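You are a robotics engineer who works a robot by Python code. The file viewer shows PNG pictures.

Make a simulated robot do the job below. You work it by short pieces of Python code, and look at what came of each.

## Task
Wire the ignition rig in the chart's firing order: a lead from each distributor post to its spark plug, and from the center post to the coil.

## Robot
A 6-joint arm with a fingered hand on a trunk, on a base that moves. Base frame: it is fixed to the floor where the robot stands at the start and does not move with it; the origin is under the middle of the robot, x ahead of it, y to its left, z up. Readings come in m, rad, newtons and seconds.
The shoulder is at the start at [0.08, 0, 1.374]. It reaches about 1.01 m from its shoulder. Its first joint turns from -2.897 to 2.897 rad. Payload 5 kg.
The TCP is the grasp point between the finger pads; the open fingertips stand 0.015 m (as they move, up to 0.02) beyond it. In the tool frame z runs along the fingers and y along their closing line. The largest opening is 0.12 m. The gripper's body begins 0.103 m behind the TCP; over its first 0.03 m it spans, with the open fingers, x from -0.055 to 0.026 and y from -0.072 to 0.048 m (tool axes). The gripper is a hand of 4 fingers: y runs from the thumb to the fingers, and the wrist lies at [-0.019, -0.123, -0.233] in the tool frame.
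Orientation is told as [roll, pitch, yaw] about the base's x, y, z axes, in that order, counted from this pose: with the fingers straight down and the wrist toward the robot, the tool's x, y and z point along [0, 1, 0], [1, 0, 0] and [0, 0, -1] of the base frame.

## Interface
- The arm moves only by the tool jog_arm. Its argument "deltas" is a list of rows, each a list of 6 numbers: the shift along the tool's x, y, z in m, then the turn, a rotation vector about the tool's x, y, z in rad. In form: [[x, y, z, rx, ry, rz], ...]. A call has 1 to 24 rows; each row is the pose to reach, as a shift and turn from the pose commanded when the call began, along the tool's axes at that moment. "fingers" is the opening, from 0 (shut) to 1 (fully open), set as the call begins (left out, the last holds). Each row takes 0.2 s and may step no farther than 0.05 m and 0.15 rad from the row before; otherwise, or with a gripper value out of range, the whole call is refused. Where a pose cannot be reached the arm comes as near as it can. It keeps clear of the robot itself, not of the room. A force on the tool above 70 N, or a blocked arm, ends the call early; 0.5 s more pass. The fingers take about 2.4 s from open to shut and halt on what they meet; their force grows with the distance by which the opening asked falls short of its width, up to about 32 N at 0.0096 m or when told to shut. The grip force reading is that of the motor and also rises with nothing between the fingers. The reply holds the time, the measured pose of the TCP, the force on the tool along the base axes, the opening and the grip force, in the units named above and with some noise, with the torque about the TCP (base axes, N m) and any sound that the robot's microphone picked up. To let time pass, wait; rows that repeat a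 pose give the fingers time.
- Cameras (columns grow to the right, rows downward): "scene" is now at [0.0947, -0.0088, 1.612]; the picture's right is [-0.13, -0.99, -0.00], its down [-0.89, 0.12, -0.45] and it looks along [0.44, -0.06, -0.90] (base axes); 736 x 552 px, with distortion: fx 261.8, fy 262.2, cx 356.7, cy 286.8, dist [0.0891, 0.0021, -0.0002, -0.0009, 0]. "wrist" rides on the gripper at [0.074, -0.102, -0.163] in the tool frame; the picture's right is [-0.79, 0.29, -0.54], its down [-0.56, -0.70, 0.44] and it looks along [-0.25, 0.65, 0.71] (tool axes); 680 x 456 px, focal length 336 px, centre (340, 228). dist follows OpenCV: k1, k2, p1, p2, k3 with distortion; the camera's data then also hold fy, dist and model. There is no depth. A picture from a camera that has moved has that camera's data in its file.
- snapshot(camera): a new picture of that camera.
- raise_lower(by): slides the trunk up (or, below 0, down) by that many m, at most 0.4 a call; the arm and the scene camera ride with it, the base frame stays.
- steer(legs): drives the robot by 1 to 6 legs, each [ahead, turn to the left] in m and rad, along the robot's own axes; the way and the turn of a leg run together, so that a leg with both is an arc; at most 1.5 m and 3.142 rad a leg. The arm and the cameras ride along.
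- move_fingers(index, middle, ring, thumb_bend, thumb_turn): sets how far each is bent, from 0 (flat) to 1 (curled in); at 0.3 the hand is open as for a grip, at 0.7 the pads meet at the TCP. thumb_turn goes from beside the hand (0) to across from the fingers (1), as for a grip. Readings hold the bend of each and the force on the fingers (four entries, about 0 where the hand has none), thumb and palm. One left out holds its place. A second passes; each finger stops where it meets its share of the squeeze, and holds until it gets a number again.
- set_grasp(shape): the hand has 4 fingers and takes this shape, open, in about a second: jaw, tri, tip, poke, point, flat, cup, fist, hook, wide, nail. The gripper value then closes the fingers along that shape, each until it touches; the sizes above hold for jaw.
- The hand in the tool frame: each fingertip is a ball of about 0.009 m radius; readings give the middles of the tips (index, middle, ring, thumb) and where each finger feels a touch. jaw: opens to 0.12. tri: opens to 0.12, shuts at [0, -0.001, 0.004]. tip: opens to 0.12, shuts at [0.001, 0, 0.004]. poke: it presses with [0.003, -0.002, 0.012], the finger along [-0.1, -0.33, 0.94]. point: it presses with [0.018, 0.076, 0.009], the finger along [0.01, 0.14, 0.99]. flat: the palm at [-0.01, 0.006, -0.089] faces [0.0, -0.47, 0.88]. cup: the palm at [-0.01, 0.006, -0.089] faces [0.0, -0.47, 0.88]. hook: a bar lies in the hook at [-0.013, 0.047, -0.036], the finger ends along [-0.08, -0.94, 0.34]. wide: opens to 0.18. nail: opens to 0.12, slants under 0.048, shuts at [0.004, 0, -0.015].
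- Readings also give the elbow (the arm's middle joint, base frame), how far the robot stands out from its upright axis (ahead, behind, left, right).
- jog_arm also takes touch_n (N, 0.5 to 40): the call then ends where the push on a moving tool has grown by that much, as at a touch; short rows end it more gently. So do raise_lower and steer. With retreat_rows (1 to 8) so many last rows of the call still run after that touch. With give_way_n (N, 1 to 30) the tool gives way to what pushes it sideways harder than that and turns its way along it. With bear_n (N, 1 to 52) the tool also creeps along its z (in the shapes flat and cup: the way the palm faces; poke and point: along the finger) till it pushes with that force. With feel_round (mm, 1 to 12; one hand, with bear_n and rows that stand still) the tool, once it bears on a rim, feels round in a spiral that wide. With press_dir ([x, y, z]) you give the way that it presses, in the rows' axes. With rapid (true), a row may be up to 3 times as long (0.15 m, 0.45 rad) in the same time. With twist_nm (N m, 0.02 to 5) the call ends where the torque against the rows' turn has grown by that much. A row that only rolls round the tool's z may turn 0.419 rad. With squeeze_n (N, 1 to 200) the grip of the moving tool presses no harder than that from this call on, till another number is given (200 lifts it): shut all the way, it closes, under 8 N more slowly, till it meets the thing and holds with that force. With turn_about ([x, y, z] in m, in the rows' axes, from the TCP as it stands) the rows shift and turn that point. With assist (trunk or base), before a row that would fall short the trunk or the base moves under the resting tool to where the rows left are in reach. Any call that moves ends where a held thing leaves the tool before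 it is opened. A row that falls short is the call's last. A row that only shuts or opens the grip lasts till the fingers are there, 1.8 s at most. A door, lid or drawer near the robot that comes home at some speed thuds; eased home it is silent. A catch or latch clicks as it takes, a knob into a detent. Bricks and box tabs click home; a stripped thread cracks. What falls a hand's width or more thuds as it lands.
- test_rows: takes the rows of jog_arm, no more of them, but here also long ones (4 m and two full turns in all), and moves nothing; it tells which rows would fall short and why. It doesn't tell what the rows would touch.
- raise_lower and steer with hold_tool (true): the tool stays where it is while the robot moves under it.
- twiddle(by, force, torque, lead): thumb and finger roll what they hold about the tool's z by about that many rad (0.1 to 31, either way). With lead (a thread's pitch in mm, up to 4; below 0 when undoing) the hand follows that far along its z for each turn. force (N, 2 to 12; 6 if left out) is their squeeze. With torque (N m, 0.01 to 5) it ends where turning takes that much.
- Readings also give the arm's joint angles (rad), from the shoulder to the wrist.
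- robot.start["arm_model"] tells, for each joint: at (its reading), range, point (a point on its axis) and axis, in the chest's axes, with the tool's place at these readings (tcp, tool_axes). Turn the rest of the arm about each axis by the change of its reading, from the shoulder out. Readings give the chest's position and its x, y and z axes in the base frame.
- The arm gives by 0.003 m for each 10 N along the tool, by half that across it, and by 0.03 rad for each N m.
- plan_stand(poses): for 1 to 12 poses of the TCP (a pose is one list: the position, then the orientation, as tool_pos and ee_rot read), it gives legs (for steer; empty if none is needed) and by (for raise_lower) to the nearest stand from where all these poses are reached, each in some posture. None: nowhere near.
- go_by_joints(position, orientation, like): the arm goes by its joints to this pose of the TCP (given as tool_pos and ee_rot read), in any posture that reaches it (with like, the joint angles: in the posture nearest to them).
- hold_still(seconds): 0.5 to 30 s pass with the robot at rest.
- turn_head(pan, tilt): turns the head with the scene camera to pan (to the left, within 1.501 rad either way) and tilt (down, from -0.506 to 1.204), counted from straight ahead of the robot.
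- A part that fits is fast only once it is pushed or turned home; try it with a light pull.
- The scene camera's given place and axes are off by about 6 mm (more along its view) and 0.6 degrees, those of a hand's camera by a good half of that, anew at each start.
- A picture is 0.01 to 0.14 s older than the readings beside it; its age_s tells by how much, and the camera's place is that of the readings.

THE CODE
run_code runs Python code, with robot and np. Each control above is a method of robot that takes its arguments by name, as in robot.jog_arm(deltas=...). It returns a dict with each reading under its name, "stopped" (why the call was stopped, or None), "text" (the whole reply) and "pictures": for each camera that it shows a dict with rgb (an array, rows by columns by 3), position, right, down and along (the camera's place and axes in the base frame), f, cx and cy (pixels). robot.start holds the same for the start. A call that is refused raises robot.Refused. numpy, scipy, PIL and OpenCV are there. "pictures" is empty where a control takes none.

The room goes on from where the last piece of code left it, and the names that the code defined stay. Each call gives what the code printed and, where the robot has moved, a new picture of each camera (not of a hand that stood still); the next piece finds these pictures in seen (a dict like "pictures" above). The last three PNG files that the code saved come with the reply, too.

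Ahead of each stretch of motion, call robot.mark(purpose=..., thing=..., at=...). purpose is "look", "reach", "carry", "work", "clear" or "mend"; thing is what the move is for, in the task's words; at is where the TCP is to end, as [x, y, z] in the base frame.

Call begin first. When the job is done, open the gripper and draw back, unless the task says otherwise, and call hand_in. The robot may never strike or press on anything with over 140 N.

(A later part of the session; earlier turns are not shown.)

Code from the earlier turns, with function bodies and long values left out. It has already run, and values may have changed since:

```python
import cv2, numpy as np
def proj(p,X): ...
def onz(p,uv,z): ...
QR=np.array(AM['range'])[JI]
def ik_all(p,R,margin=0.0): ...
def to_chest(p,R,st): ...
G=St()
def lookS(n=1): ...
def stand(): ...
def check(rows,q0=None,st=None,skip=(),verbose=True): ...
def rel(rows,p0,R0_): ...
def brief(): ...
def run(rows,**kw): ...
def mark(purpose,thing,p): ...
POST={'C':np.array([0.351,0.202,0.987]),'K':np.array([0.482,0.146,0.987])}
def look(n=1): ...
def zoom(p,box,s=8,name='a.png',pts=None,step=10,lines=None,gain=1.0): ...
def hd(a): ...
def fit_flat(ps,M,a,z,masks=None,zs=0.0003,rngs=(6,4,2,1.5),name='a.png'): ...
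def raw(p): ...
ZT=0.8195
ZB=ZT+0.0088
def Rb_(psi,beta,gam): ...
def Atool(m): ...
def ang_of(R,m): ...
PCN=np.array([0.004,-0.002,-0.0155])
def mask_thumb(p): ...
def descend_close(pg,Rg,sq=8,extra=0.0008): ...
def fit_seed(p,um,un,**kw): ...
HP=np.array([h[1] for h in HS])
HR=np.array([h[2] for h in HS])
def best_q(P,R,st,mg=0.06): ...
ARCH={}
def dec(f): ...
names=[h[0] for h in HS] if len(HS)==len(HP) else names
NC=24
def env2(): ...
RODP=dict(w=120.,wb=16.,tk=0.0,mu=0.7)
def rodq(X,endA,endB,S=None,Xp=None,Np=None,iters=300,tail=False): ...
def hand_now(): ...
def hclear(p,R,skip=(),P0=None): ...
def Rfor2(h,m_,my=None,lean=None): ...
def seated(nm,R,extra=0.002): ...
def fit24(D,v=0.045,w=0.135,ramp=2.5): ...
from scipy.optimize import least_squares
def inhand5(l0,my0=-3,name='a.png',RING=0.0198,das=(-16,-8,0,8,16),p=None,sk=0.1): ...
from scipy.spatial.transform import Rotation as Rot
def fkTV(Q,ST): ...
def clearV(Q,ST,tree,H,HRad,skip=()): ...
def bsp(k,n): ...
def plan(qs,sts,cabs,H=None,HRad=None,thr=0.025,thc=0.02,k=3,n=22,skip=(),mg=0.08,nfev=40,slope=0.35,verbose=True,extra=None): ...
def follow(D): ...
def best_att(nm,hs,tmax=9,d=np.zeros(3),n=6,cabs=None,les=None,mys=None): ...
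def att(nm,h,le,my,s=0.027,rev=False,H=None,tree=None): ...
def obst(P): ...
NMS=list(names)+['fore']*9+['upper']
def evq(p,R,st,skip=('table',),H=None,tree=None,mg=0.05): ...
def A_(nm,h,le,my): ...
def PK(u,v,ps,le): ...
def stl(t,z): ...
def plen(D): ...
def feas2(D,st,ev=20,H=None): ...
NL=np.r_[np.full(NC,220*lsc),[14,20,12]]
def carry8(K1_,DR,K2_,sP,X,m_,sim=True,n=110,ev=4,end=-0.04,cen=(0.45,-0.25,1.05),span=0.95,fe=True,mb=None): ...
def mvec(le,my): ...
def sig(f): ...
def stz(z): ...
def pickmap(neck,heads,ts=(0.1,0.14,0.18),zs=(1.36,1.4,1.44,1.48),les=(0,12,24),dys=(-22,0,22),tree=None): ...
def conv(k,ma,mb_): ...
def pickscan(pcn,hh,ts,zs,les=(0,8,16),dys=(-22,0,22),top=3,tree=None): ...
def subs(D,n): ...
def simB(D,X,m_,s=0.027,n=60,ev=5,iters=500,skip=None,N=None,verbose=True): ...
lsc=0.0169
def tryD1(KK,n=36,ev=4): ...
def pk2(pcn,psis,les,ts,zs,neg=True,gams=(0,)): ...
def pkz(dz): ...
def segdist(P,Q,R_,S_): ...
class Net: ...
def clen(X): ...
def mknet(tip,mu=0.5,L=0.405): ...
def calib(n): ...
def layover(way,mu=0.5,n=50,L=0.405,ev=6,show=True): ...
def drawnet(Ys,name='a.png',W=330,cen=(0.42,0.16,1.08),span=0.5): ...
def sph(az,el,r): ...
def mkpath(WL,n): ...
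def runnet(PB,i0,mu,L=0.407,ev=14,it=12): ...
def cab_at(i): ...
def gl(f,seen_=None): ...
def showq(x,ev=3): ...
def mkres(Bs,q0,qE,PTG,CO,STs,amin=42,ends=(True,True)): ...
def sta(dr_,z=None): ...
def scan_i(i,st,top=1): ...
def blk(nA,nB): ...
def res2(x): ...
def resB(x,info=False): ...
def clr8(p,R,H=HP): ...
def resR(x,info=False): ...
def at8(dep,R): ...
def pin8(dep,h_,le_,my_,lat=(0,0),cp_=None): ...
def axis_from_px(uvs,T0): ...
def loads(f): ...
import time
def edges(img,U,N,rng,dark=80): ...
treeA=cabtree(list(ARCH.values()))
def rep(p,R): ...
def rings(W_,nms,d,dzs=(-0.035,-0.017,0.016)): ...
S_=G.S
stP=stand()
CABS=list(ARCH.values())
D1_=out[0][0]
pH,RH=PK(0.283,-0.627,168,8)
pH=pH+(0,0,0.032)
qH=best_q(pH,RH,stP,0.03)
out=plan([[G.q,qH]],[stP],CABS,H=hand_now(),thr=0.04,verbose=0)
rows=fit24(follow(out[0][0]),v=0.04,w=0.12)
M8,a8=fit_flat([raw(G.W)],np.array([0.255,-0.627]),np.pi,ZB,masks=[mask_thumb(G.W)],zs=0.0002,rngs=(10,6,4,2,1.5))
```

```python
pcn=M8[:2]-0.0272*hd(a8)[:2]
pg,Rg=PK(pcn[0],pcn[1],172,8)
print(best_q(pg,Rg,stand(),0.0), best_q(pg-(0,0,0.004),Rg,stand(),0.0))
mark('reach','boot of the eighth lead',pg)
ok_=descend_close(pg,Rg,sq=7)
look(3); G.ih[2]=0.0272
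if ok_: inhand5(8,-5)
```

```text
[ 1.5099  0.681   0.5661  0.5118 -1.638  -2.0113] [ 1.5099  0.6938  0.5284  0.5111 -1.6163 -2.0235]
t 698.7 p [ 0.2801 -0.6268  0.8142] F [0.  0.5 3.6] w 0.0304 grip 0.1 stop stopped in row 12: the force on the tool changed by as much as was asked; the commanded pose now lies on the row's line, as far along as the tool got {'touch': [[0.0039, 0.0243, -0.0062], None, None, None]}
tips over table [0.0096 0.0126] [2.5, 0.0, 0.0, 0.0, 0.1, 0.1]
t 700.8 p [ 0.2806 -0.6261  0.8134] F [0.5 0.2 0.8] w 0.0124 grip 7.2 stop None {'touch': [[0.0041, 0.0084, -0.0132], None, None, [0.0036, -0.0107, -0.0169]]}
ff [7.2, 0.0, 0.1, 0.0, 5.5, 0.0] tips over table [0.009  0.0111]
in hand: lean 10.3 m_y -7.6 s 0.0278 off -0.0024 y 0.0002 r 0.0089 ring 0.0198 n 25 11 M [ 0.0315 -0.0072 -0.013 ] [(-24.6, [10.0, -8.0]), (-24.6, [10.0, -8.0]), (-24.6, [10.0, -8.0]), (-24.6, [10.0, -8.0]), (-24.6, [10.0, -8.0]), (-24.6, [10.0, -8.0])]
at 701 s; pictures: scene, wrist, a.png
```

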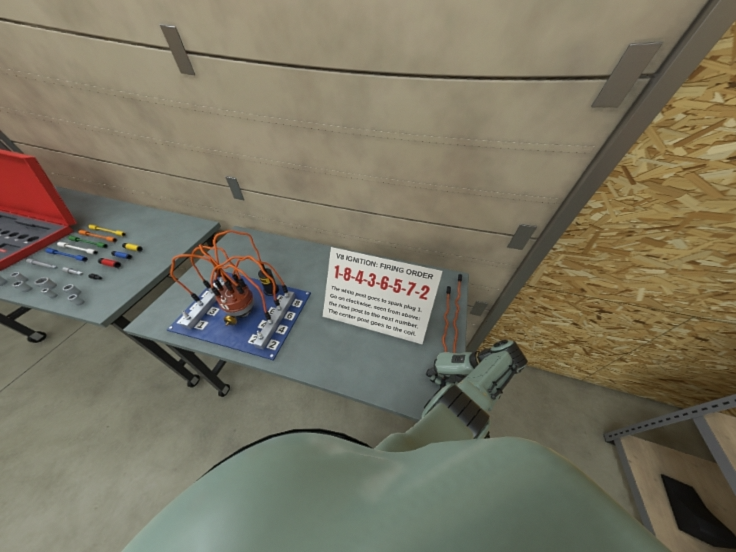

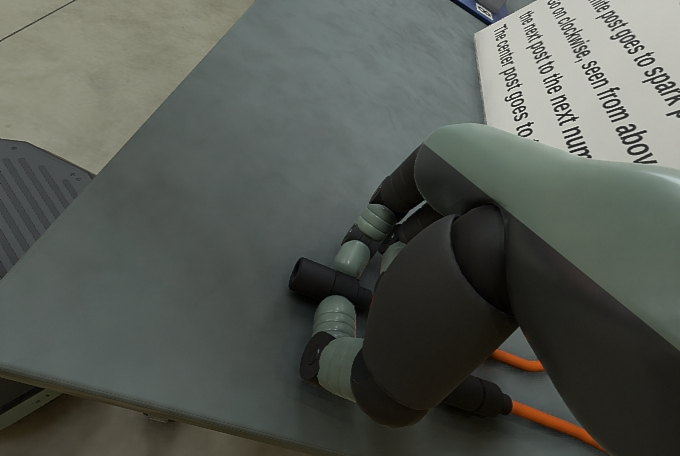

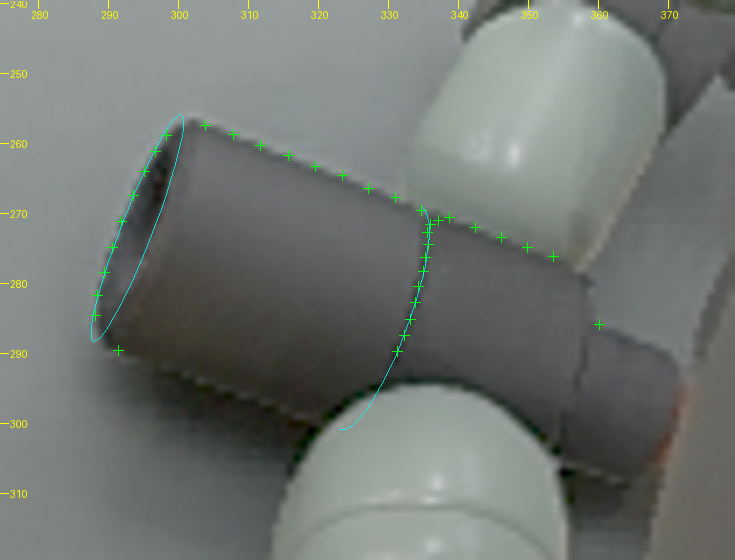

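```python
r=run([(G.p-[0,0,0.0012],G.R)]*3,fingers=0.0,squeeze_n=30)
print(r['finger forces'])
look(3); G.ih[2]=0.0278; inhand5(10,-7)
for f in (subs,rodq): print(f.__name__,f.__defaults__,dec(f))
print(RODP,NC,NL,lsc)
```

```text
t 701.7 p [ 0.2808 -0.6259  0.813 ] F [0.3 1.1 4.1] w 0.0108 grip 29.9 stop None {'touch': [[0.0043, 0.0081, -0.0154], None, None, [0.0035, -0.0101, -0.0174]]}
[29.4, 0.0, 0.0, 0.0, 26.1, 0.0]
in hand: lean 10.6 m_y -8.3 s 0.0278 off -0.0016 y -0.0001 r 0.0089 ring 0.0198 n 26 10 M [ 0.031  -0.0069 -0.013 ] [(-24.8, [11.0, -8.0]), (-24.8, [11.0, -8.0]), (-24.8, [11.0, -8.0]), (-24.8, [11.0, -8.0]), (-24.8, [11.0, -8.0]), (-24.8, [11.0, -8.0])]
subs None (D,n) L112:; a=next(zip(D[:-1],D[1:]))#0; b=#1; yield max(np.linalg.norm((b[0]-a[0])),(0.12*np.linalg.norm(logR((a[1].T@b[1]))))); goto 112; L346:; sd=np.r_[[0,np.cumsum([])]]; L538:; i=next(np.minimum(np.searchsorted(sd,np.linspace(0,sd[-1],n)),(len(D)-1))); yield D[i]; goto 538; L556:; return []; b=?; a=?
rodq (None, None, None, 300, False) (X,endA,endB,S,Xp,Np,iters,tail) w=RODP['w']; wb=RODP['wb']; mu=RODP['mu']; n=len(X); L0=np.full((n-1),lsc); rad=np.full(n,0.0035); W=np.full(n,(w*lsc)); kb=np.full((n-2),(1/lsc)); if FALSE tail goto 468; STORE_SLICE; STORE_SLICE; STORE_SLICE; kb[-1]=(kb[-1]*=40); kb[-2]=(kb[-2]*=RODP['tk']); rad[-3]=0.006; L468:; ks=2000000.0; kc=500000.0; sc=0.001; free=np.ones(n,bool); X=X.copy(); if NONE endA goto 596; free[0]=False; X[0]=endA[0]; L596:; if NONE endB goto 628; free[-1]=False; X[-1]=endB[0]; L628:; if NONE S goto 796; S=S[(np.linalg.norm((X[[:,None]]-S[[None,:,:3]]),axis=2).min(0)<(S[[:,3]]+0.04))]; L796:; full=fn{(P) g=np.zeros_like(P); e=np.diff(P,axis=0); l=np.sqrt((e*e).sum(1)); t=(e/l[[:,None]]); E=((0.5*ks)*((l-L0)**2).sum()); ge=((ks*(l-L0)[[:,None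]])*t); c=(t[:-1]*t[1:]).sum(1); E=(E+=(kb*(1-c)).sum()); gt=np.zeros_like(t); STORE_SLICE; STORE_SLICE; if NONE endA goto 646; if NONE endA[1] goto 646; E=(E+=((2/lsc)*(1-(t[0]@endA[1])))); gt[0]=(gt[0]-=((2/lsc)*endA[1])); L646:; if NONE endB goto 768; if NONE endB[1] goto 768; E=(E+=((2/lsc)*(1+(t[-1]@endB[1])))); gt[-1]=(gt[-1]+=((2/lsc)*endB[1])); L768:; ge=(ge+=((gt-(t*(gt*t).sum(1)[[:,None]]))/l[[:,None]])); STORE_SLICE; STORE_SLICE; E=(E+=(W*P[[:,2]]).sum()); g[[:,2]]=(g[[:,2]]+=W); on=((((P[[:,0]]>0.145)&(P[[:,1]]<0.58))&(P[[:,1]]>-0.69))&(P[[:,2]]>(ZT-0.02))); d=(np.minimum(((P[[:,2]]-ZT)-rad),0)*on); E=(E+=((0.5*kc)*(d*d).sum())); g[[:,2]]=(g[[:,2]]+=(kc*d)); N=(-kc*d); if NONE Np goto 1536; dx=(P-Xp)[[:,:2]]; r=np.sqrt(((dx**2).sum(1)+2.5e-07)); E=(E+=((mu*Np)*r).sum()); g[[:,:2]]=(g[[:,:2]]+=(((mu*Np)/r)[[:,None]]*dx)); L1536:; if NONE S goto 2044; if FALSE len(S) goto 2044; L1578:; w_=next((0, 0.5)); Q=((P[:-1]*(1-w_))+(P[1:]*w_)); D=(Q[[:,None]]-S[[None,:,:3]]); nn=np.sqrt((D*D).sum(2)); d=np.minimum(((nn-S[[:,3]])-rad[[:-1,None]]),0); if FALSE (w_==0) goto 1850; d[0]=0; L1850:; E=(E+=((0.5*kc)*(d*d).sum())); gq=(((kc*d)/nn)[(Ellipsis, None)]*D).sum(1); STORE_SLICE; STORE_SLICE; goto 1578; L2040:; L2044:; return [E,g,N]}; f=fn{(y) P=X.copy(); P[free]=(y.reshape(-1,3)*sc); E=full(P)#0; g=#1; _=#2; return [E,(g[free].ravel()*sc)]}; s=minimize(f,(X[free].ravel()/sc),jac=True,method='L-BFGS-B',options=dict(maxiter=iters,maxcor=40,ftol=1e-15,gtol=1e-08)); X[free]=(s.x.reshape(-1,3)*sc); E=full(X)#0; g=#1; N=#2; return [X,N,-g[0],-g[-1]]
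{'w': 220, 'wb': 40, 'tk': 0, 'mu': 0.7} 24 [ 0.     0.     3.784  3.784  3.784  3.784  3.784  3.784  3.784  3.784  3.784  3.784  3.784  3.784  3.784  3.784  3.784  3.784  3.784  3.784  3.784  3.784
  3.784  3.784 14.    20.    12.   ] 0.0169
at 702 s; pictures: scene, wrist, a.png
```

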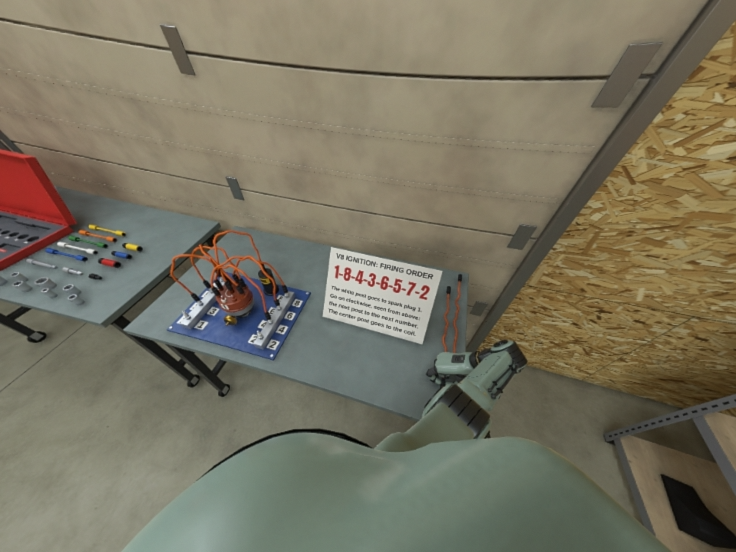

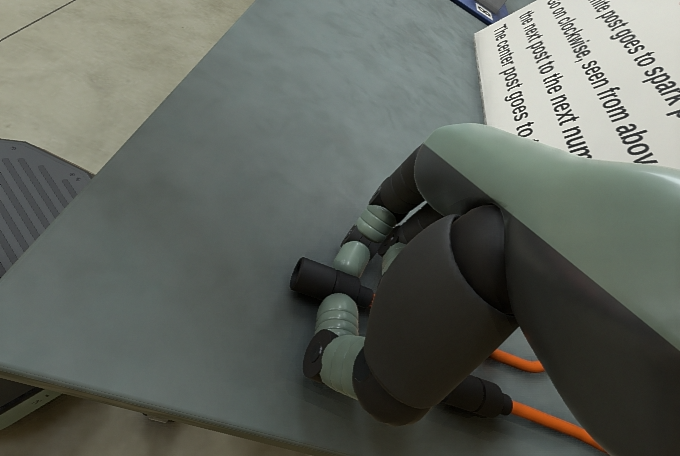

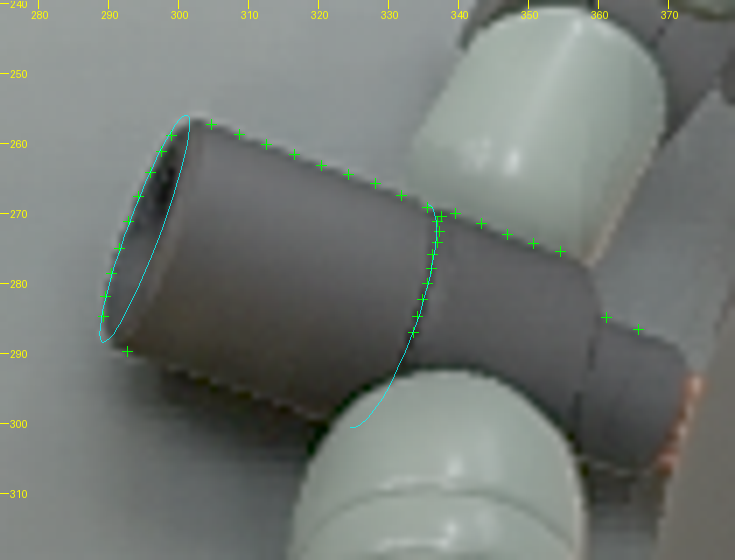

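```python
m8=G.bm.copy(); M8h=G.bM.copy(); Hn=hand_now()
def show(tag,p,R,ts=(-0.32,-0.25,-0.18,-0.1,0.0,0.1),zs=(1.481,)):
    for z in zs:
        s=tag+' z%.2f: '%z
        for t in ts:
            e=evq(p,R,stl(t,z),('table',),HP,treeA,0.0)
            if e is None: s+=' | t%.2f -'%t
            else:
                q=e[0]; mj=np.minimum(q-QR[:,0],QR[:,1]-q); 
                s+=' | t%.2f m%.2f q%d q3 %.2f q7 %.2f'%(t,mj.min(),mj.argmin()+1,q[2],q[5])
        print(s)
for h in (0,10,20):
    show('D0 h%d'%h,*A_('D0',h,11,-6))
for ps in (-95,-110,-125):
    show('tail %d'%ps,*PK(0.215,-0.13,ps,8))
for h in (-30,-10,10,30):
    p,R,b,cb=att('P1',h,10,-5,0.027,False,HP,treeA); print(b,cb)
    show('P1 h%d'%h,p,R)
```

```text
D0 h0 z1.48:  | t-0.32 m0.64 q3 q3 0.68 q7 0.63 | t-0.25 m0.58 q2 q3 1.11 q7 0.24 | t-0.18 m0.39 q2 q3 1.38 q7 0.07 | t-0.10 m0.19 q2 q3 1.62 q7 0.01 | t0.00 - | t0.10 -
D0 h10 z1.48:  | t-0.32 m0.76 q2 q3 0.82 q7 0.74 | t-0.25 m0.53 q2 q3 1.19 q7 0.12 | t-0.18 m0.34 q2 q3 1.45 q7 -0.15 | t-0.10 m0.14 q2 q3 1.68 q7 -0.21 | t0.00 - | t0.10 -
D0 h20 z1.48:  | t-0.32 m0.12 q4 q3 0.88 q7 2.17 | t-0.25 m0.50 q2 q3 1.23 q7 -2.27 | t-0.18 m0.32 q2 q3 1.48 q7 -1.75 | t-0.10 m0.12 q2 q3 1.70 q7 -1.66 | t0.00 - | t0.10 -
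tail -95 z1.48:  | t-0.32 - | t-0.25 m0.04 q5 q3 0.88 q7 -2.43 | t-0.18 - | t-0.10 - | t0.00 - | t0.10 -
tail -110 z1.48:  | t-0.32 - | t-0.25 m0.09 q5 q3 0.94 q7 -2.22 | t-0.18 - | t-0.10 - | t0.00 - | t0.10 -
tail -125 z1.48:  | t-0.32 m0.34 q5 q3 0.59 q7 -2.05 | t-0.25 m0.14 q5 q3 1.03 q7 -2.00 | t-0.18 m0.03 q5 q3 1.30 q7 -2.03 | t-0.10 - | t0.00 - | t0.10 -
(0.043421224750398696, 'railL', 'thumb') (0.05288638713730117, 'idx')
P1 h-30 z1.48:  | t-0.32 - | t-0.25 - | t-0.18 - | t-0.10 - | t0.00 m0.34 q3 q3 0.38 q7 0.73 | t0.10 m0.43 q5 q3 0.98 q7 0.48
(0.0438183937220345, 'railL', 'thumb') (0.057496081086108326, 'idx')
P1 h-10 z1.48:  | t-0.32 - | t-0.25 - | t-0.18 - | t-0.10 m0.33 q3 q3 0.36 q7 0.78 | t0.00 m0.48 q2 q3 1.02 q7 0.45 | t0.10 m0.27 q2 q3 1.31 q7 0.38
(0.043991374979043235, 'railL', 'thumb') (0.05814572810761883, 'thumb')
P1 h10 z1.48:  | t-0.32 - | t-0.25 - | t-0.18 - | t-0.10 m0.54 q2 q3 0.93 q7 0.64 | t0.00 m0.28 q2 q3 1.29 q7 0.43 | t0.10 m0.07 q2 q3 1.51 q7 0.38
(0.023650637212304246, 'table', 'cam') (0.05275144630785764, 'thumb')
P1 h30 z1.48:  | t-0.32 - | t-0.25 - | t-0.18 - | t-0.10 - | t0.00 m0.18 q2 q3 1.40 q7 1.19 | t0.10 -
at 702 s; pictures: none, as the robot has not moved
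```

```python
stP=stand()
print(dec(Rb_)); print(dec(Atool)); print(dec(seated)); print(QR)
def allq(p,R,st):
    return [q.round(2) for q in ik_all(*to_chest(p,R,st),margin=0.0) if abs(q[0])<2.2 and q[2]>0.2]
for t in (-0.32,-0.25):
  st=stP if t==-0.32 else stl(t,1.481)
  for h in (-10,0,5,10,15):
    R=Rfor2(h,m8,-6,10.6); p=POST['D0']+(0,0,0.007)-R@M8h
    print(t,h,allq(p,R,st), hclear(p-(0,0,0.024),R,['D0'],Hn))
print(G.q.round(2), np.degrees(ang_of(G.R,m8)).round(1))
for k in (((0.255,-0.625,0.90),172,-8,3),((0.21,-0.60,1.04),155,-15,15),((0.195,-0.53,1.17),135,-22,25),((0.205,-0.35,1.20),118,-20,25),((0.21,-0.15,1.18),115,-5,20),((0.22,0.03,1.13),125,20,20),((0.245,0.15,1.08),150,55,10)):
    R=Rb_(*np.radians(k[1:]))@Atool(m8).T; p=np.array(k[0])-R@PCN
    print(k,allq(p,R,stP))
```

```text
(psi,beta,gam) m=((hd(psi)*np.cos(beta))+np.array([0,0,-np.sin(beta)])); f0=((-hd(psi)*np.sin(beta))+np.array([0,0,-np.cos(beta)])); f=(rv((-m*gam))@f0); return np.array([m,f,np.cross(f,m)]).T
(m) m=(m/np.linalg.norm(m)); f=(np.array((0, 0, 1.0))-(m*m[2])); f=(f/=np.linalg.norm(f)); return np.array([m,f,np.cross(f,m)]).T
(nm,R,extra) pc_=(G.bM-(G.bm*G.ih[2])); return [((POST[nm]+[0,0,((G.ih[2]-0.0195)-extra)])-(R@pc_)),R]
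[[-2.8623  2.8623]
 [-0.22    2.1642]
 [ 0.0349  2.5656]
 [-2.8623  2.8623]
 [-2.0071  2.0071]
 [-3.002   3.002 ]]
-0.32 -10 [array([-0.19,  0.75,  0.52, -1.82, -0.69,  0.58]), array([-0.19,  0.75,  0.52,  1.32,  0.69, -2.56])] [(-0.005, 'idx', 'D1'), (0.0127, 'thumb', 'D7')]
-0.32 0 [array([-0.13,  0.61,  0.78, -1.76, -0.45,  0.44]), array([-0.13,  0.61,  0.78,  1.38,  0.45, -2.7 ])] [(-0.0005, 'idx', 'D1'), (0.0099, 'thumb', 'D7')]
-0.32 5 [array([-0.1 ,  0.56,  0.86, -1.75, -0.33,  0.41]), array([-0.1 ,  0.56,  0.86,  1.39,  0.33, -2.73])] [(0.0012, 'idx', 'D1'), (0.008, 'thumb', 'D7')]
-0.32 10 [array([-0.07,  0.53,  0.91, -1.77, -0.2 ,  0.42]), array([-0.07,  0.53,  0.91,  1.37,  0.2 , -2.72])] [(0.003, 'idx', 'D1'), (0.006, 'thumb', 'D7')]
-0.32 15 [array([-0.03,  0.51,  0.94, -1.93, -0.08,  0.56]), array([-0.03,  0.51,  0.94,  1.21,  0.08, -2.58])] [(0.0042, 'thumb', 'D7'), (0.0044, 'idx', 'D1')]
-0.25 -10 [array([-0.23,  0.44,  1.07, -1.52, -0.7 ,  0.19]), array([-0.23,  0.44,  1.07,  1.63,  0.7 , -2.95])] [(-0.005, 'idx', 'D1'), (0.0127, 'thumb', 'D7')]
-0.25 0 [array([-0.17,  0.36,  1.2 , -1.42, -0.47,  0.06])] [(-0.0005, 'idx', 'D1'), (0.0099, 'thumb', 'D7')]
-0.25 5 [array([-0.13,  0.33,  1.24, -1.33, -0.35, -0.03])] [(0.0012, 'idx', 'D1'), (0.008, 'thumb', 'D7')]
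-0.25 10 [array([-0.1 ,  0.3 ,  1.28, -1.16, -0.24, -0.21]), array([-0.1 ,  0.3 ,  1.28,  1.98,  0.24,  2.93])] [(0.003, 'idx', 'D1'), (0.006, 'thumb', 'D7')]
-0.25 15 [array([-0.05,  0.29,  1.3 , -0.73, -0.14, -0.65]), array([-0.05,  0.29,  1.3 ,  2.42,  0.14,  2.49])] [(0.0042, 'thumb', 'D7'), (0.0044, 'idx', 'D1')]
[ 1.51  0.67  0.58  0.51 -1.64 -2.01] [-179.7    2.3   -0.1]
((0.255, -0.625, 0.9), 172, -8, 3) [array([ 1.54,  0.61,  0.87,  0.57, -1.93, -1.69]), array([ 1.54,  0.61,  0.87, -2.58,  1.93,  1.45])]
((0.21, -0.6, 1.04), 155, -15, 15) []
((0.195, -0.53, 1.17), 135, -22, 25) []
((0.205, -0.35, 1.2), 118, -20, 25) [array([ 1.28, -0.01,  2.49,  0.91, -1.63,  0.07])]
((0.21, -0.15, 1.18), 115, -5, 20) [array([ 0.41,  0.07,  2.46,  0.02, -1.53,  0.36])]
((0.22, 0.03, 1.13), 125, 20, 20) [array([-0.03,  0.3 ,  1.97, -0.45, -1.36,  0.25]), array([-0.03,  0.3 ,  1.97,  2.69,  1.36, -2.89])]
((0.245, 0.15, 1.08), 150, 55, 10) [array([-0.18,  0.52,  1.4 , -0.74, -1.06, -0.08])]
at 702 s; pictures: none, as the robot has not moved
```

```python
def neck_of(p,R,m_,M): return p+R@(M-m_*0.0435)
A0=neck_of(G.p,G.R,m8,M8h)
print(A0, onz(S_,(447.7,293),ZB), onz(S_,(448,286),ZB))
def simN(NK,X,iters=400,skip=None,hand=None,N=None,ev=4,verbose=True):
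    old=RODP['tk']; RODP['tk']=2; E=env2()
    if skip is not None: E=E[np.linalg.norm(E[:,:3]-(POST[skip]+(0,0,0.01)),axis=1)>0.012]
    out=[]
    try:
        for i,A in enumerate(NK):
            Xp=X.copy(); X=X+np.outer(np.linspace(1,0,len(X))**2,A-X[0])
            S=E if hand is None else np.r_[E,np.c_[hand[i],HR]]
            for it in range(2 if N is not None else 4):
                Xn,N,fa,fb=rodq(X,[A,None],None,S,Xp,N,iters,True)
            X=Xn; out.append(X.copy())
    finally: RODP['tk']=old
    if verbose:
        for Xc in out[::ev]+[out[-1]]:
            d=Xc[-1]-Xc[NC]; ob_=obst(Xc[2:]); ob_.pop('table'); k=min(ob_,key=lambda k:ob_[k].min()); e=Xc[2]-Xc[0]
            print(Xc[0].round(3),'tail',Xc[NC].round(3),'hd %.0f sl %.0f'%(np.degrees(np.arctan2(d[1],d[0])),np.degrees(np.arcsin(np.clip(-d[2]/0.0426,-1,1)))),'exit %.0f/%.0f'%(np.degrees(np.arctan2(e[1],e[0])),np.degrees(np.arcsin(e[2]/np.linalg.norm(e)))),k,round(ob_[k].min(),3),'loops %.3f'%(treeA.query(Xc)[0].min()-0.007))
    return out
def straight(A,dirn):
    s_=np.r_[np.arange(NC+1)*lsc,NC*lsc+0.0176,NC*lsc+0.0426]
    X=A+np.outer(s_,dirn); X[1:NC+1,2]=ZT+0.0035; X[NC:,2]=ZB; X[3:NC-2,1]+=0.002*np.sin(np.arange(NC-5)); return X
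X8=straight(A0,np.array([1,0,0.0]))
aD0=POST['D0']+(0,0,0.007+0.012+0.0435)
WL=[A0,(0.262,-0.624,0.875),(0.21,-0.612,0.97),(0.185,-0.57,1.08),(0.19,-0.47,1.155),(0.205,-0.28,1.17),(0.21,-0.08,1.155),(0.225,0.08,1.12),(0.26,0.18,1.075),aD0]
NK,ln=mkpath(WL,70); print(ln)
t0=time.time(); oN=simN(NK,X8,skip='D0'); print(time.time()-t0)
```

```text
[ 0.298  -0.6291  0.832 ] [ 0.7146 -0.6155  0.8283] [ 0.7579 -0.6135  0.8283]
1.1360480004376792
[ 0.298 -0.629  0.832] tail [ 0.703 -0.629  0.827] hd -0 sl -4 exit 1/-6 foot 0.083 loops 0.680
[ 0.256 -0.623  0.883] tail [ 0.654 -0.629  0.827] hd -1 sl -4 exit -1/-21 chart 0.081 loops 0.670
[ 0.223 -0.617  0.939] tail [ 0.602 -0.627  0.827] hd -2 sl -4 exit -2/-34 chart 0.077 loops 0.660
[ 0.2   -0.605  1.001] tail [ 0.553 -0.624  0.828] hd -3 sl 0 exit -3/-45 chart 0.072 loops 0.647
[ 0.187 -0.582  1.061] tail [ 0.509 -0.618  0.836] hd -6 sl 10 exit -6/-52 chart 0.064 loops 0.626
[ 0.184 -0.541  1.113] tail [ 0.468 -0.605  0.843] hd -13 sl 20 exit -13/-58 chart 0.051 loops 0.591
[ 0.189 -0.484  1.149] tail [ 0.431 -0.585  0.849] hd -23 sl 29 exit -22/-62 chart 0.036 loops 0.543
[ 0.195 -0.422  1.168] tail [ 0.399 -0.558  0.852] hd -34 sl 33 exit -33/-65 chart 0.024 loops 0.488
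[ 0.2   -0.356  1.173] tail [ 0.371 -0.524  0.852] hd -45 sl 34 exit -44/-66 chart 0.02 loops 0.428
[ 0.205 -0.289  1.17 ] tail [ 0.347 -0.485  0.852] hd -54 sl 34 exit -53/-65 chart 0.047 loops 0.366
[ 0.207 -0.223  1.167] tail [ 0.325 -0.438  0.852] hd -61 sl 33 exit -61/-65 chart 0.073 loops 0.305
[ 0.208 -0.157  1.163] tail [ 0.306 -0.387  0.851] hd -67 sl 32 exit -67/-64 chart 0.095 loops 0.246
[ 0.21  -0.092  1.157] tail [ 0.291 -0.335  0.85 ] hd -72 sl 31 exit -71/-63 chart 0.113 loops 0.191
[ 0.213 -0.028  1.147] tail [ 0.279 -0.284  0.848] hd -76 sl 28 exit -75/-62 chart 0.127 loops 0.139
[0.219 0.036 1.133] tail [ 0.272 -0.235  0.846] hd -79 sl 25 exit -79/-61 P4 0.128 loops 0.096
[0.228 0.1   1.113] tail [ 0.267 -0.188  0.843] hd -82 sl 20 exit -82/-58 P2 0.077 loops 0.070
[0.246 0.16  1.088] tail [ 0.267 -0.148  0.839] hd -86 sl 15 exit -86/-55 P2 0.034 loops 0.047
[0.285 0.2   1.056] tail [ 0.271 -0.126  0.835] hd -92 sl 9 exit -92/-52 P4 0.021 loops 0.030
[0.297 0.208 1.047] tail [ 0.272 -0.123  0.834] hd -94 sl 8 exit -94/-51 P4 0.013 loops 0.030
38.17910170555115
at 702 s; pictures: none, as the robot has not moved
```

```python
for pcn in ((0.27,-0.14),(0.235,-0.135),(0.205,-0.13)):
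    for ps in (-95,-105,-115,-125):
        s='%s psi %d:'%(pcn,ps)
        for t in (-0.32,-0.27,-0.22):
            st=stP if t==-0.32 else stl(t,1.481)
            for le in (0,10):
                q=best_q(*PK(pcn[0],pcn[1],ps,le),st,0.0)
                if q is None: s+='  -      '
                else:
                    mj=np.minimum(q-QR[:,0],QR[:,1]-q); s+='  %.2f/%.2f'%(mj.min(),q[2])
            s+=' |'
        print(s)
```

```text
(0.27, -0.14) psi -95:  -        -       |  0.23/0.52  -       |  0.05/0.90  0.08/0.72 |
(0.27, -0.14) psi -105:  -        -       |  0.23/0.62  -       |  0.08/0.95  0.10/0.75 |
(0.27, -0.14) psi -115:  -        -       |  0.24/0.73  -       |  0.12/1.01  0.12/0.80 |
(0.27, -0.14) psi -125:  -        -       |  0.27/0.83  0.33/0.46 |  0.16/1.07  0.15/0.86 |
(0.235, -0.135) psi -95:  -        -       |  0.12/0.80  0.17/0.55 |  0.00/1.07  0.00/0.92 |
(0.235, -0.135) psi -105:  -        -       |  0.14/0.86  0.18/0.61 |  0.04/1.11  0.03/0.95 |
(0.235, -0.135) psi -115:  0.36/0.52  -       |  0.18/0.94  0.19/0.69 |  0.08/1.16  0.06/0.99 |
(0.235, -0.135) psi -125:  0.37/0.68  -       |  0.22/1.02  0.21/0.78 |  0.14/1.21  0.10/1.04 |
(0.205, -0.13) psi -95:  0.26/0.54  -       |  0.07/0.96  0.08/0.77 |  -        -       |
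(0.205, -0.13) psi -105:  0.26/0.65  -       |  0.10/1.01  0.11/0.81 |  0.02/1.22  -       |
(0.205, -0.13) psi -115:  0.28/0.76  -       |  0.15/1.07  0.13/0.87 |  0.07/1.27  0.03/1.11 |
(0.205, -0.13) psi -125:  0.31/0.87  0.35/0.52 |  0.20/1.14  0.17/0.94 |  0.12/1.32  0.07/1.16 |
at 702 s; pictures: none, as the robot has not moved
```

```python
WL=[A0,(0.262,-0.625,0.872),(0.20,-0.62,0.96),(0.155,-0.595,1.07),(0.145,-0.51,1.165),(0.16,-0.32,1.19),(0.175,-0.10,1.17),(0.20,0.07,1.125),(0.25,0.18,1.078),aD0]
NK,ln=mkpath(WL,56); print(ln)
t0=time.time(); oN=simN(NK,X8,skip='D0',ev=4); print(time.time()-t0)
```

```text
1.1945862356976347
[ 0.298 -0.629  0.832] tail [ 0.703 -0.629  0.827] hd -0 sl -4 exit 1/-6 foot 0.083 loops 0.680
[ 0.241 -0.623  0.898] tail [ 0.635 -0.628  0.827] hd -1 sl -4 exit -1/-25 chart 0.081 loops 0.669
[ 0.194 -0.619  0.971] tail [ 0.563 -0.627  0.828] hd -1 sl -0 exit -1/-39 chart 0.079 loops 0.662
[ 0.161 -0.603  1.05 ] tail [ 0.49  -0.622  0.834] hd -3 sl 8 exit -3/-51 chart 0.073 loops 0.648
[ 0.146 -0.559  1.124] tail [ 0.424 -0.609  0.845] hd -10 sl 23 exit -10/-60 chart 0.063 loops 0.613
[ 0.146 -0.489  1.175] tail [ 0.364 -0.581  0.853] hd -23 sl 35 exit -22/-66 chart 0.053 loops 0.558
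[ 0.152 -0.405  1.191] tail [ 0.323 -0.542  0.855] hd -40 sl 40 exit -38/-68 chart 0.069 loops 0.486
[ 0.16  -0.315  1.19 ] tail [ 0.292 -0.493  0.855] hd -54 sl 39 exit -53/-68 chart 0.105 loops 0.406
[ 0.166 -0.227  1.185] tail [ 0.265 -0.431  0.854] hd -65 sl 38 exit -64/-67 chart 0.136 loops 0.328
[ 0.172 -0.141  1.176] tail [ 0.245 -0.366  0.853] hd -72 sl 36 exit -72/-66 chart 0.16 loops 0.254
[ 0.179 -0.058  1.161] tail [ 0.233 -0.303  0.851] hd -78 sl 32 exit -77/-64 chart 0.174 loops 0.186
[0.191 0.025 1.139] tail [ 0.227 -0.244  0.847] hd -83 sl 26 exit -82/-61 board 0.144 loops 0.129
[0.21  0.109 1.112] tail [ 0.226 -0.183  0.843] hd -87 sl 20 exit -87/-58 P2 0.074 loops 0.092
[0.248 0.179 1.079] tail [ 0.231 -0.135  0.838] hd -93 sl 14 exit -93/-54 P2 0.017 loops 0.059
[0.297 0.208 1.047] tail [ 0.239 -0.119  0.834] hd -100 sl 8 exit -100/-50 railR 0.021 loops 0.030
27.2448787689209
at 702 s; pictures: none, as the robot has not moved
```

```python
def guide_plan(q0,q1,NK,shapes,st,m_,M,H,qinit,k=9,mg=0.13,fold=100,wpos=40,nfev=60,skip=('table',),tree=None,thr=0.03,thc=0.02,cabgap=0.008,sidx=0):
    n=len(NK); B=bsp(k+2,n); tree=tree or treeA
    nk=M-m_*0.0435
    SH=np.array([X[1:9]-X[0] for X in shapes]); SH=np.concatenate([SH,(SH[:,1:]+SH[:,:-1])/2],1)
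    E=np.array([(X[2]-X[0])/np.linalg.norm(X[2]-X[0]) for X in shapes])
    L=np.array(qinit); s=np.r_[0,np.cumsum(np.linalg.norm(np.diff(L,axis=0),axis=1))]; s/=s[-1]
    Qi=np.array([np.interp(np.linspace(0,1,n),s,L[:,j]) for j in range(6)]).T
    x0=np.linalg.lstsq(B[:,1:-1],Qi-np.outer(B[:,0],q0)-np.outer(B[:,-1],q1),rcond=None)[0].ravel()
    mkq=lambda x,B=B: B@np.r_[[q0],x.reshape(-1,6),[q1]]
    ST=np.tile(st,(n,1))
    _,_,dr0,dc0=clearV(np.array([q0,q1]),ST[:2],tree,H,HR,skip)
    tt=np.linspace(0,1,n); ramp=np.minimum(1,np.minimum(tt,1-tt)*8)
    def res(x,info=False):
        Q=mkq(x); p,R,dr,dc=clearV(Q,ST,tree,H,HR,skip)
        A=p+R@nk
        Cw=A[:,None]+SH; Hw=p[:,None]+np.einsum('nij,kj->nki',R,H)
        dh=(np.linalg.norm(Cw[:,:,None]-Hw[:,None],axis=3)-HR-0.0035).min(1)
        fo=np.degrees(np.arccos(np.clip(-((R@m_)*E).sum(1),-1,1)))
        tab=(Hw[...,2]-HR-ZT).min(1)
        if info: return Q,A,dr,dc,dh,fo,R,tab
        da=np.linalg.norm(A-NK[0],axis=1)[:,None]*0.35; db=np.linalg.norm(A-NK[-1],axis=1)[:,None]*0.35
        tr=np.minimum(thr,np.minimum(dr0[0]+da,dr0[1]+db)-0.001); tc=np.minimum(thc,np.minimum(dc0[0]+da,dc0[1]+db)-0.001)
        o=[(A-NK).ravel()*wpos*0.3,np.sqrt((np.maximum(tr-dr,0)**2).sum(1)+1e-10)*60,np.sqrt((np.maximum(tc-dc,0)**2).sum(1)+1e-10)*45]
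        o.append(np.sqrt((np.maximum(cabgap-dh,0)**2).sum(1)+1e-10)*30*ramp)
        o.append(np.maximum(fo-fold,0)*0.012*ramp)
        o.append(np.maximum(np.minimum(0.03,0.5*da[:,0])-0.001-tab,0)*60)
        lim=np.minimum(mg,np.minimum(np.minimum(q0-QR[:,0],QR[:,1]-q0),np.minimum(q1-QR[:,0],QR[:,1]-q1)))
        o.append((np.maximum(QR[:,0]+lim-Q,0)+np.maximum(Q-QR[:,1]+lim,0)).ravel()*15)
        o.append(np.maximum(min(0.45,q0[2],q1[2])-Q[:,2],0)*10); o.append(np.maximum(Q[:,4]-max(-0.25,q0[4],q1[4]),0)*10)
        w=Rot.from_matrix(R[1:]@R[:-1].transpose(0,2,1)).as_rotvec()
        v=np.c_[np.diff(p,axis=0),w/3.2,np.diff(Q,axis=0)*0.08]
        o+= [v.ravel()*5,np.diff(v,axis=0).ravel()*25]
        return np.concatenate(o)
    s=least_squares(res,x0,max_nfev=nfev,x_scale=0.2,ftol=1e-3)
    Q,A,dr,dc,dh,fo,R,tab=res(s.x,True)
    for i in list(range(0,n-1,3))+[n-1]:
        print(i,A[i].round(3),Q[i].round(2),'r %.0f %s c %.0f %s lead %.0f %s fold %.0f tab %.0f'%(dr[i].min()*1e3,NMS[dr[i].argmin()],dc[i].min()*1e3,NMS[dc[i].argmin()],dh[i].min()*1e3,names[dh[i].argmin()],fo[i],tab[i]*1e3),np.degrees(ang_of(R[i],m_)).round(0))
    Qd=mkq(s.x,bsp(k+2,240)); pp,RR,_=fkTV(Qd,st)
    return list(zip(pp,RR)),Qd
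hD0=7
RD0=Rfor2(hD0,m8,-6,10.6); pD0=POST['D0']+(0,0,0.019)-RD0@M8h
qD0=best_q(pD0,RD0,stP,0.03); print(qD0)
qi=[G.q,(1.6,0.3,1.6,0.7,-1.85,-1.2),(1.28,0,2.4,0.9,-1.63,0.07),(0.41,0.07,2.4,0,-1.5,0.36),(-0.03,0.3,1.97,-0.45,-1.3,0.25),qD0]
t0=time.time(); Dc,Qc=guide_plan(G.q,qD0,NK,oN,stP,m8,M8h,Hn,qi); print(time.time()-t0,plen(Dc))
```

```text
[-0.0896  0.5408  0.9348 -1.6011 -0.2726  0.2502]
0 [ 0.292 -0.628  0.831] [ 1.51  0.67  0.58  0.51 -1.64 -2.01] r 101 ring c 622 idx lead 16 mid fold 8 tab -1 [-180.    2.   -0.]
3 [ 0.256 -0.626  0.879] [ 1.63  0.4   1.15  0.71 -1.83 -1.82] r 153 ring c 617 idx lead 20 idx fold 31 tab 45 [169.   8.   7.]
6 [ 0.217 -0.622  0.933] [ 1.75  0.22  1.52  0.9  -1.88 -1.65] r 214 ring c 615 idx lead 18 idx fold 52 tab 95 [156.  14.  14.]
9 [ 0.185 -0.616  0.991] [ 1.87  0.09  1.79  1.07 -1.88 -1.48] r 273 ring c 617 idx lead 16 idx fold 68 tab 151 [145.  17.  21.]
12 [ 0.161 -0.602  1.05 ] [ 1.94  0.01  2.    1.2  -1.88 -1.32] r 323 ring c 616 idx lead 14 thumb fold 78 tab 208 [136.  18.  27.]
15 [ 0.149 -0.572  1.106] [ 1.96 -0.04  2.18  1.31 -1.88 -1.13] r 359 ring c 599 idx lead 12 thumb fold 81 tab 262 [133.  17.  32.]
18 [ 0.145 -0.526  1.153] [ 1.89 -0.05  2.31  1.38 -1.88 -0.93] r 382 ring c 568 idx lead 11 thumb fold 81 tab 308 [134.  13.  34.]
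21 [ 0.147 -0.469  1.181] [ 1.76 -0.05  2.4   1.41 -1.85 -0.76] r 392 ring c 524 idx lead 10 thumb fold 77 tab 337 [138.   9.  36.]
24 [ 0.153 -0.405  1.191] [ 1.58 -0.07  2.43  1.38 -1.79 -0.65] r 389 ring c 471 idx lead 10 thumb fold 73 tab 347 [143.   5.  37.]
27 [ 0.159 -0.338  1.19 ] [ 1.35 -0.08  2.44  1.3  -1.7  -0.57] r 379 ring c 412 idx lead 10 thumb fold 70 tab 347 [148.   1.  37.]
30 [ 0.164 -0.27   1.187] [ 1.11 -0.09  2.44  1.16 -1.57 -0.49] r 371 ring c 352 idx lead 10 thumb fold 69 tab 345 [150.  -1.  37.]
33 [ 0.168 -0.204  1.183] [ 0.86 -0.08  2.43  0.96 -1.44 -0.38] r 357 idx c 296 idx lead 10 thumb fold 70 tab 342 [150.  -2.  35.]
36 [ 0.172 -0.141  1.176] [ 0.61 -0.06  2.41  0.7  -1.3  -0.25] r 313 idx c 245 idx lead 10 thumb fold 71 tab 336 [147.  -1.  34.]
39 [ 0.177 -0.08   1.165] [ 0.37 -0.02  2.34  0.39 -1.18 -0.1 ] r 272 idx c 196 idx lead 9 thumb fold 73 tab 325 [143.   2.  32.]
42 [ 0.184 -0.017  1.151] [ 0.15  0.06  2.22  0.06 -1.08  0.05] r 236 thumb c 154 idx lead 8 thumb fold 77 tab 309 [139.   8.  32.]
45 [0.194 0.047 1.133] [-0.03  0.15  2.02 -0.29 -0.99  0.18] r 197 idx c 123 ring lead 7 thumb fold 83 tab 288 [134.  17.  33.]
48 [0.211 0.109 1.113] [-0.14  0.26  1.75 -0.62 -0.86  0.25] r 150 idx c 101 ring lead 3 thumb fold 95 tab 263 [131.  31.  37.]
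51 [0.239 0.162 1.086] [-0.17  0.37  1.42 -0.96 -0.64  0.24] r 96 idx c 89 idx lead -3 thumb fold 114 tab 226 [132.  53.  42.]
54 [0.28  0.201 1.058] [-0.12  0.5   1.05 -1.41 -0.37  0.23] r 31 idx c 29 idx lead -10 thumb fold 136 tab 155 [139.  81.  45.]
55 [0.297 0.21  1.048] [-0.09  0.54  0.93 -1.6  -0.27  0.25] r 9 idx c 10 idx lead -8 thumb fold 143 tab 141 [-85.  88. -88.]
38.2882194519043 (np.float64(1.1949235688612119), np.float64(187.4143813399847))
at 702 s; pictures: none, as the robot has not moved
```

```python
iA=int(240*27/55)
Dc1=follow(Dc[:iA+1])
rows=fit24(Dc1,v=0.034,w=0.1)
cc=check(rows,skip=('table',))
tr=robot.test_rows(deltas=rel(rows,G.p,G.R)); print(tr['text'][:300])
rows2=fit24(Dc[iA:int(240*51/55)],v=0.034,w=0.1); print(len(rows2))
if cc and 'short' not in tr['text'].lower().replace('no row falls short','').replace('none',''):
    mark('carry','eighth lead to the white post',pD0)
    r=run(rows); print(r['finger forces'])
    look(2); G.ih[2]=0.0278; inhand5(10.6,-8)
    lookS(2); zoom(G.S,(300,230,500,450),4,'b.png',gain=1.1)
```

```text
rows 22 clear (0.1, 'ring', 'chart', 0) joint margin 0.13 max step 0.22 end q [ 1.36 -0.08  2.44  1.3  -1.7  -0.57]
every row is in reach
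fingertips at the last pose, as now bent (base frame): [[0.215, -0.282, 1.197], [0.222, -0.331, 1.226], [0.241, -0.345, 1.227], [0.207, -0.304, 1.181]]
21
t 706.6 p [ 0.1478 -0.3217  1.1758] F [0.1 0.2 0.4] w 0.009 grip 12.9 stop None {'touch': [[0.0062, 0.0069, -0.0158], None, None, [0.0044, -0.0106, -0.0172]]}
[19.9, 0.0, 0.1, 0.1, 19.9, 0.0]
in hand: lean 6.0 m_y 0.8 s 0.0278 off 0.0010 y -0.0002 r 0.0090 ring 0.0198 n 27 8 M [ 0.0323 -0.0023 -0.0121] [(-19.8, [6.0, 1.0]), (-19.0, [6.0, 1.0]), (-19.0, [6.0, 1.0]), (-18.9, [6.0, 1.0]), (-18.8, [6.0, 1.0]), (-18.7, [6.0, 1.0])]
at 712 s; pictures: scene, wrist, a.png, b.png
```

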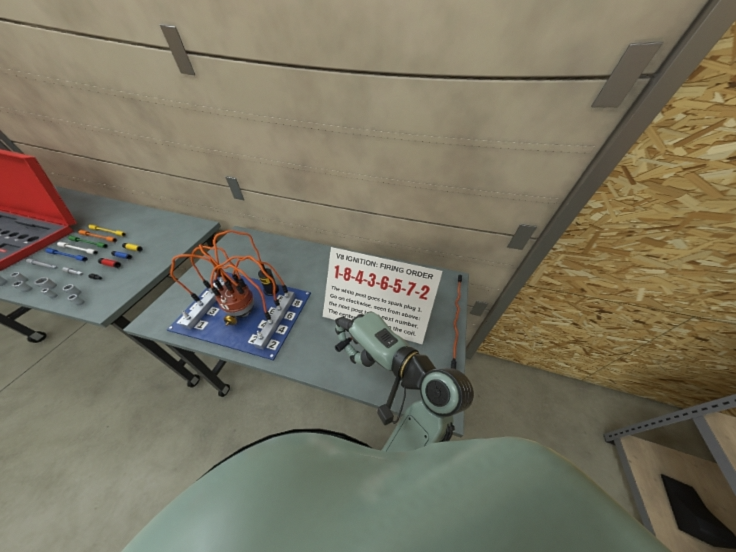

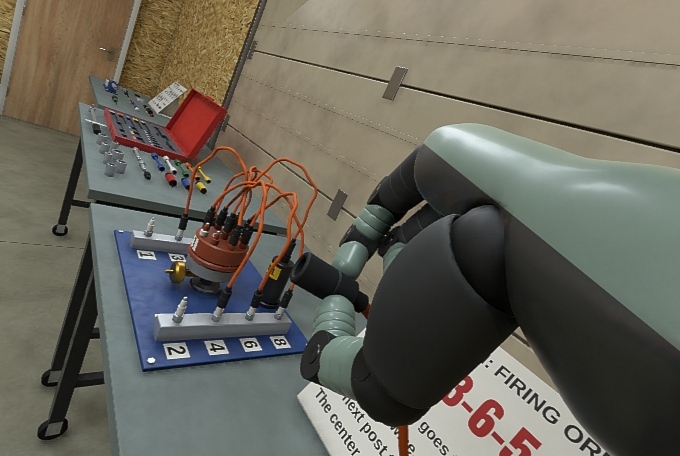

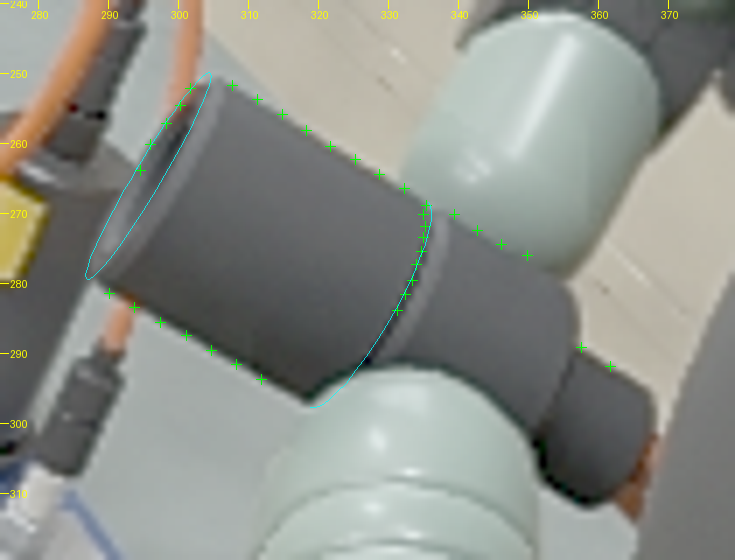

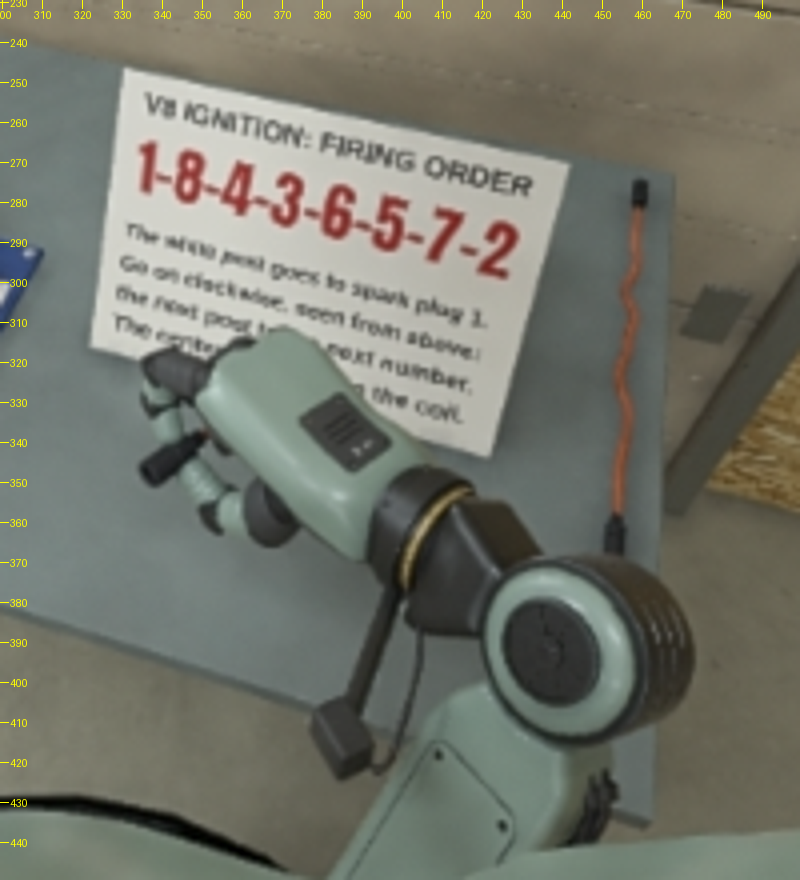

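```python
look(3); G.ih[2]=0.0278; inhand5(6,1)
m8=G.bm.copy(); M8h=G.bM.copy(); Hn=hand_now()
o=best_att('D0',(0,4,8,12),tmax=5,n=8)
W_=raw(G.W)
zoom(W_,(130,200,330,380),5,'b.png',gain=1.2)
print(dec(brief))
```

```text
in hand: lean -3.8 m_y 1.9 s 0.0268 off 0.0012 y -0.0001 r 0.0090 ring 0.0197 n 28 8 M [ 0.0315 -0.0017 -0.0165] [(-18.2, [-4.0, 2.0]), (-17.2, [-4.0, 2.0]), (-17.2, [-4.0, 2.0]), (-17.2, [-4.0, 2.0]), (-17.2, [-4.0, 2.0]), (-17.1, [-4.0, 2.0])]
12 -3.8 5.9 4.0 (0.0061, 'thumb', 'D7') 0.023 0.024 [-0.07  0.59  0.63 -2.66 -0.38  1.  ]
12 -0.8 5.9 5.0 (0.0062, 'thumb', 'D7') 0.023 0.025 [-0.07  0.57  0.71 -2.52 -0.29  0.89]
12 -3.8 2.9 1.0 (0.0053, 'thumb', 'D7') 0.022 0.024 [-0.07  0.6   0.59 -2.73 -0.43  1.11]
12 -6.8 5.9 5.0 (0.0059, 'thumb', 'D7') 0.023 0.024 [-0.07  0.62  0.53 -2.76 -0.48  1.07]
8 -3.8 2.9 1.0 (0.0051, 'idx', 'D1') 0.022 0.023 [-0.1   0.64  0.51 -2.57 -0.51  0.97]
12 -0.8 2.9 3.2 (0.0055, 'thumb', 'D7') 0.022 0.024 [-0.07  0.58  0.67 -2.63 -0.34  1.04]
8 -3.8 -0.1 2.0 (0.0051, 'idx', 'D1') 0.021 0.023 [-0.1   0.67  0.45 -2.64 -0.57  1.09]
8 -0.8 2.9 3.2 (0.0053, 'idx', 'D1') 0.022 0.023 [-0.1   0.61  0.61 -2.44 -0.42  0.87]
() r=G.r; L192:; k=next(r); if TRUE ('sound' in k) goto 238; if TRUE ('heard' in k) goto 238; if TRUE ('touch' in k) goto 238; goto 192; L238:; MAP_ADD; goto 192; L252:; k=it; 't'(r['t']); return None; k=None
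at 716 s; pictures: a.png, b.png
```

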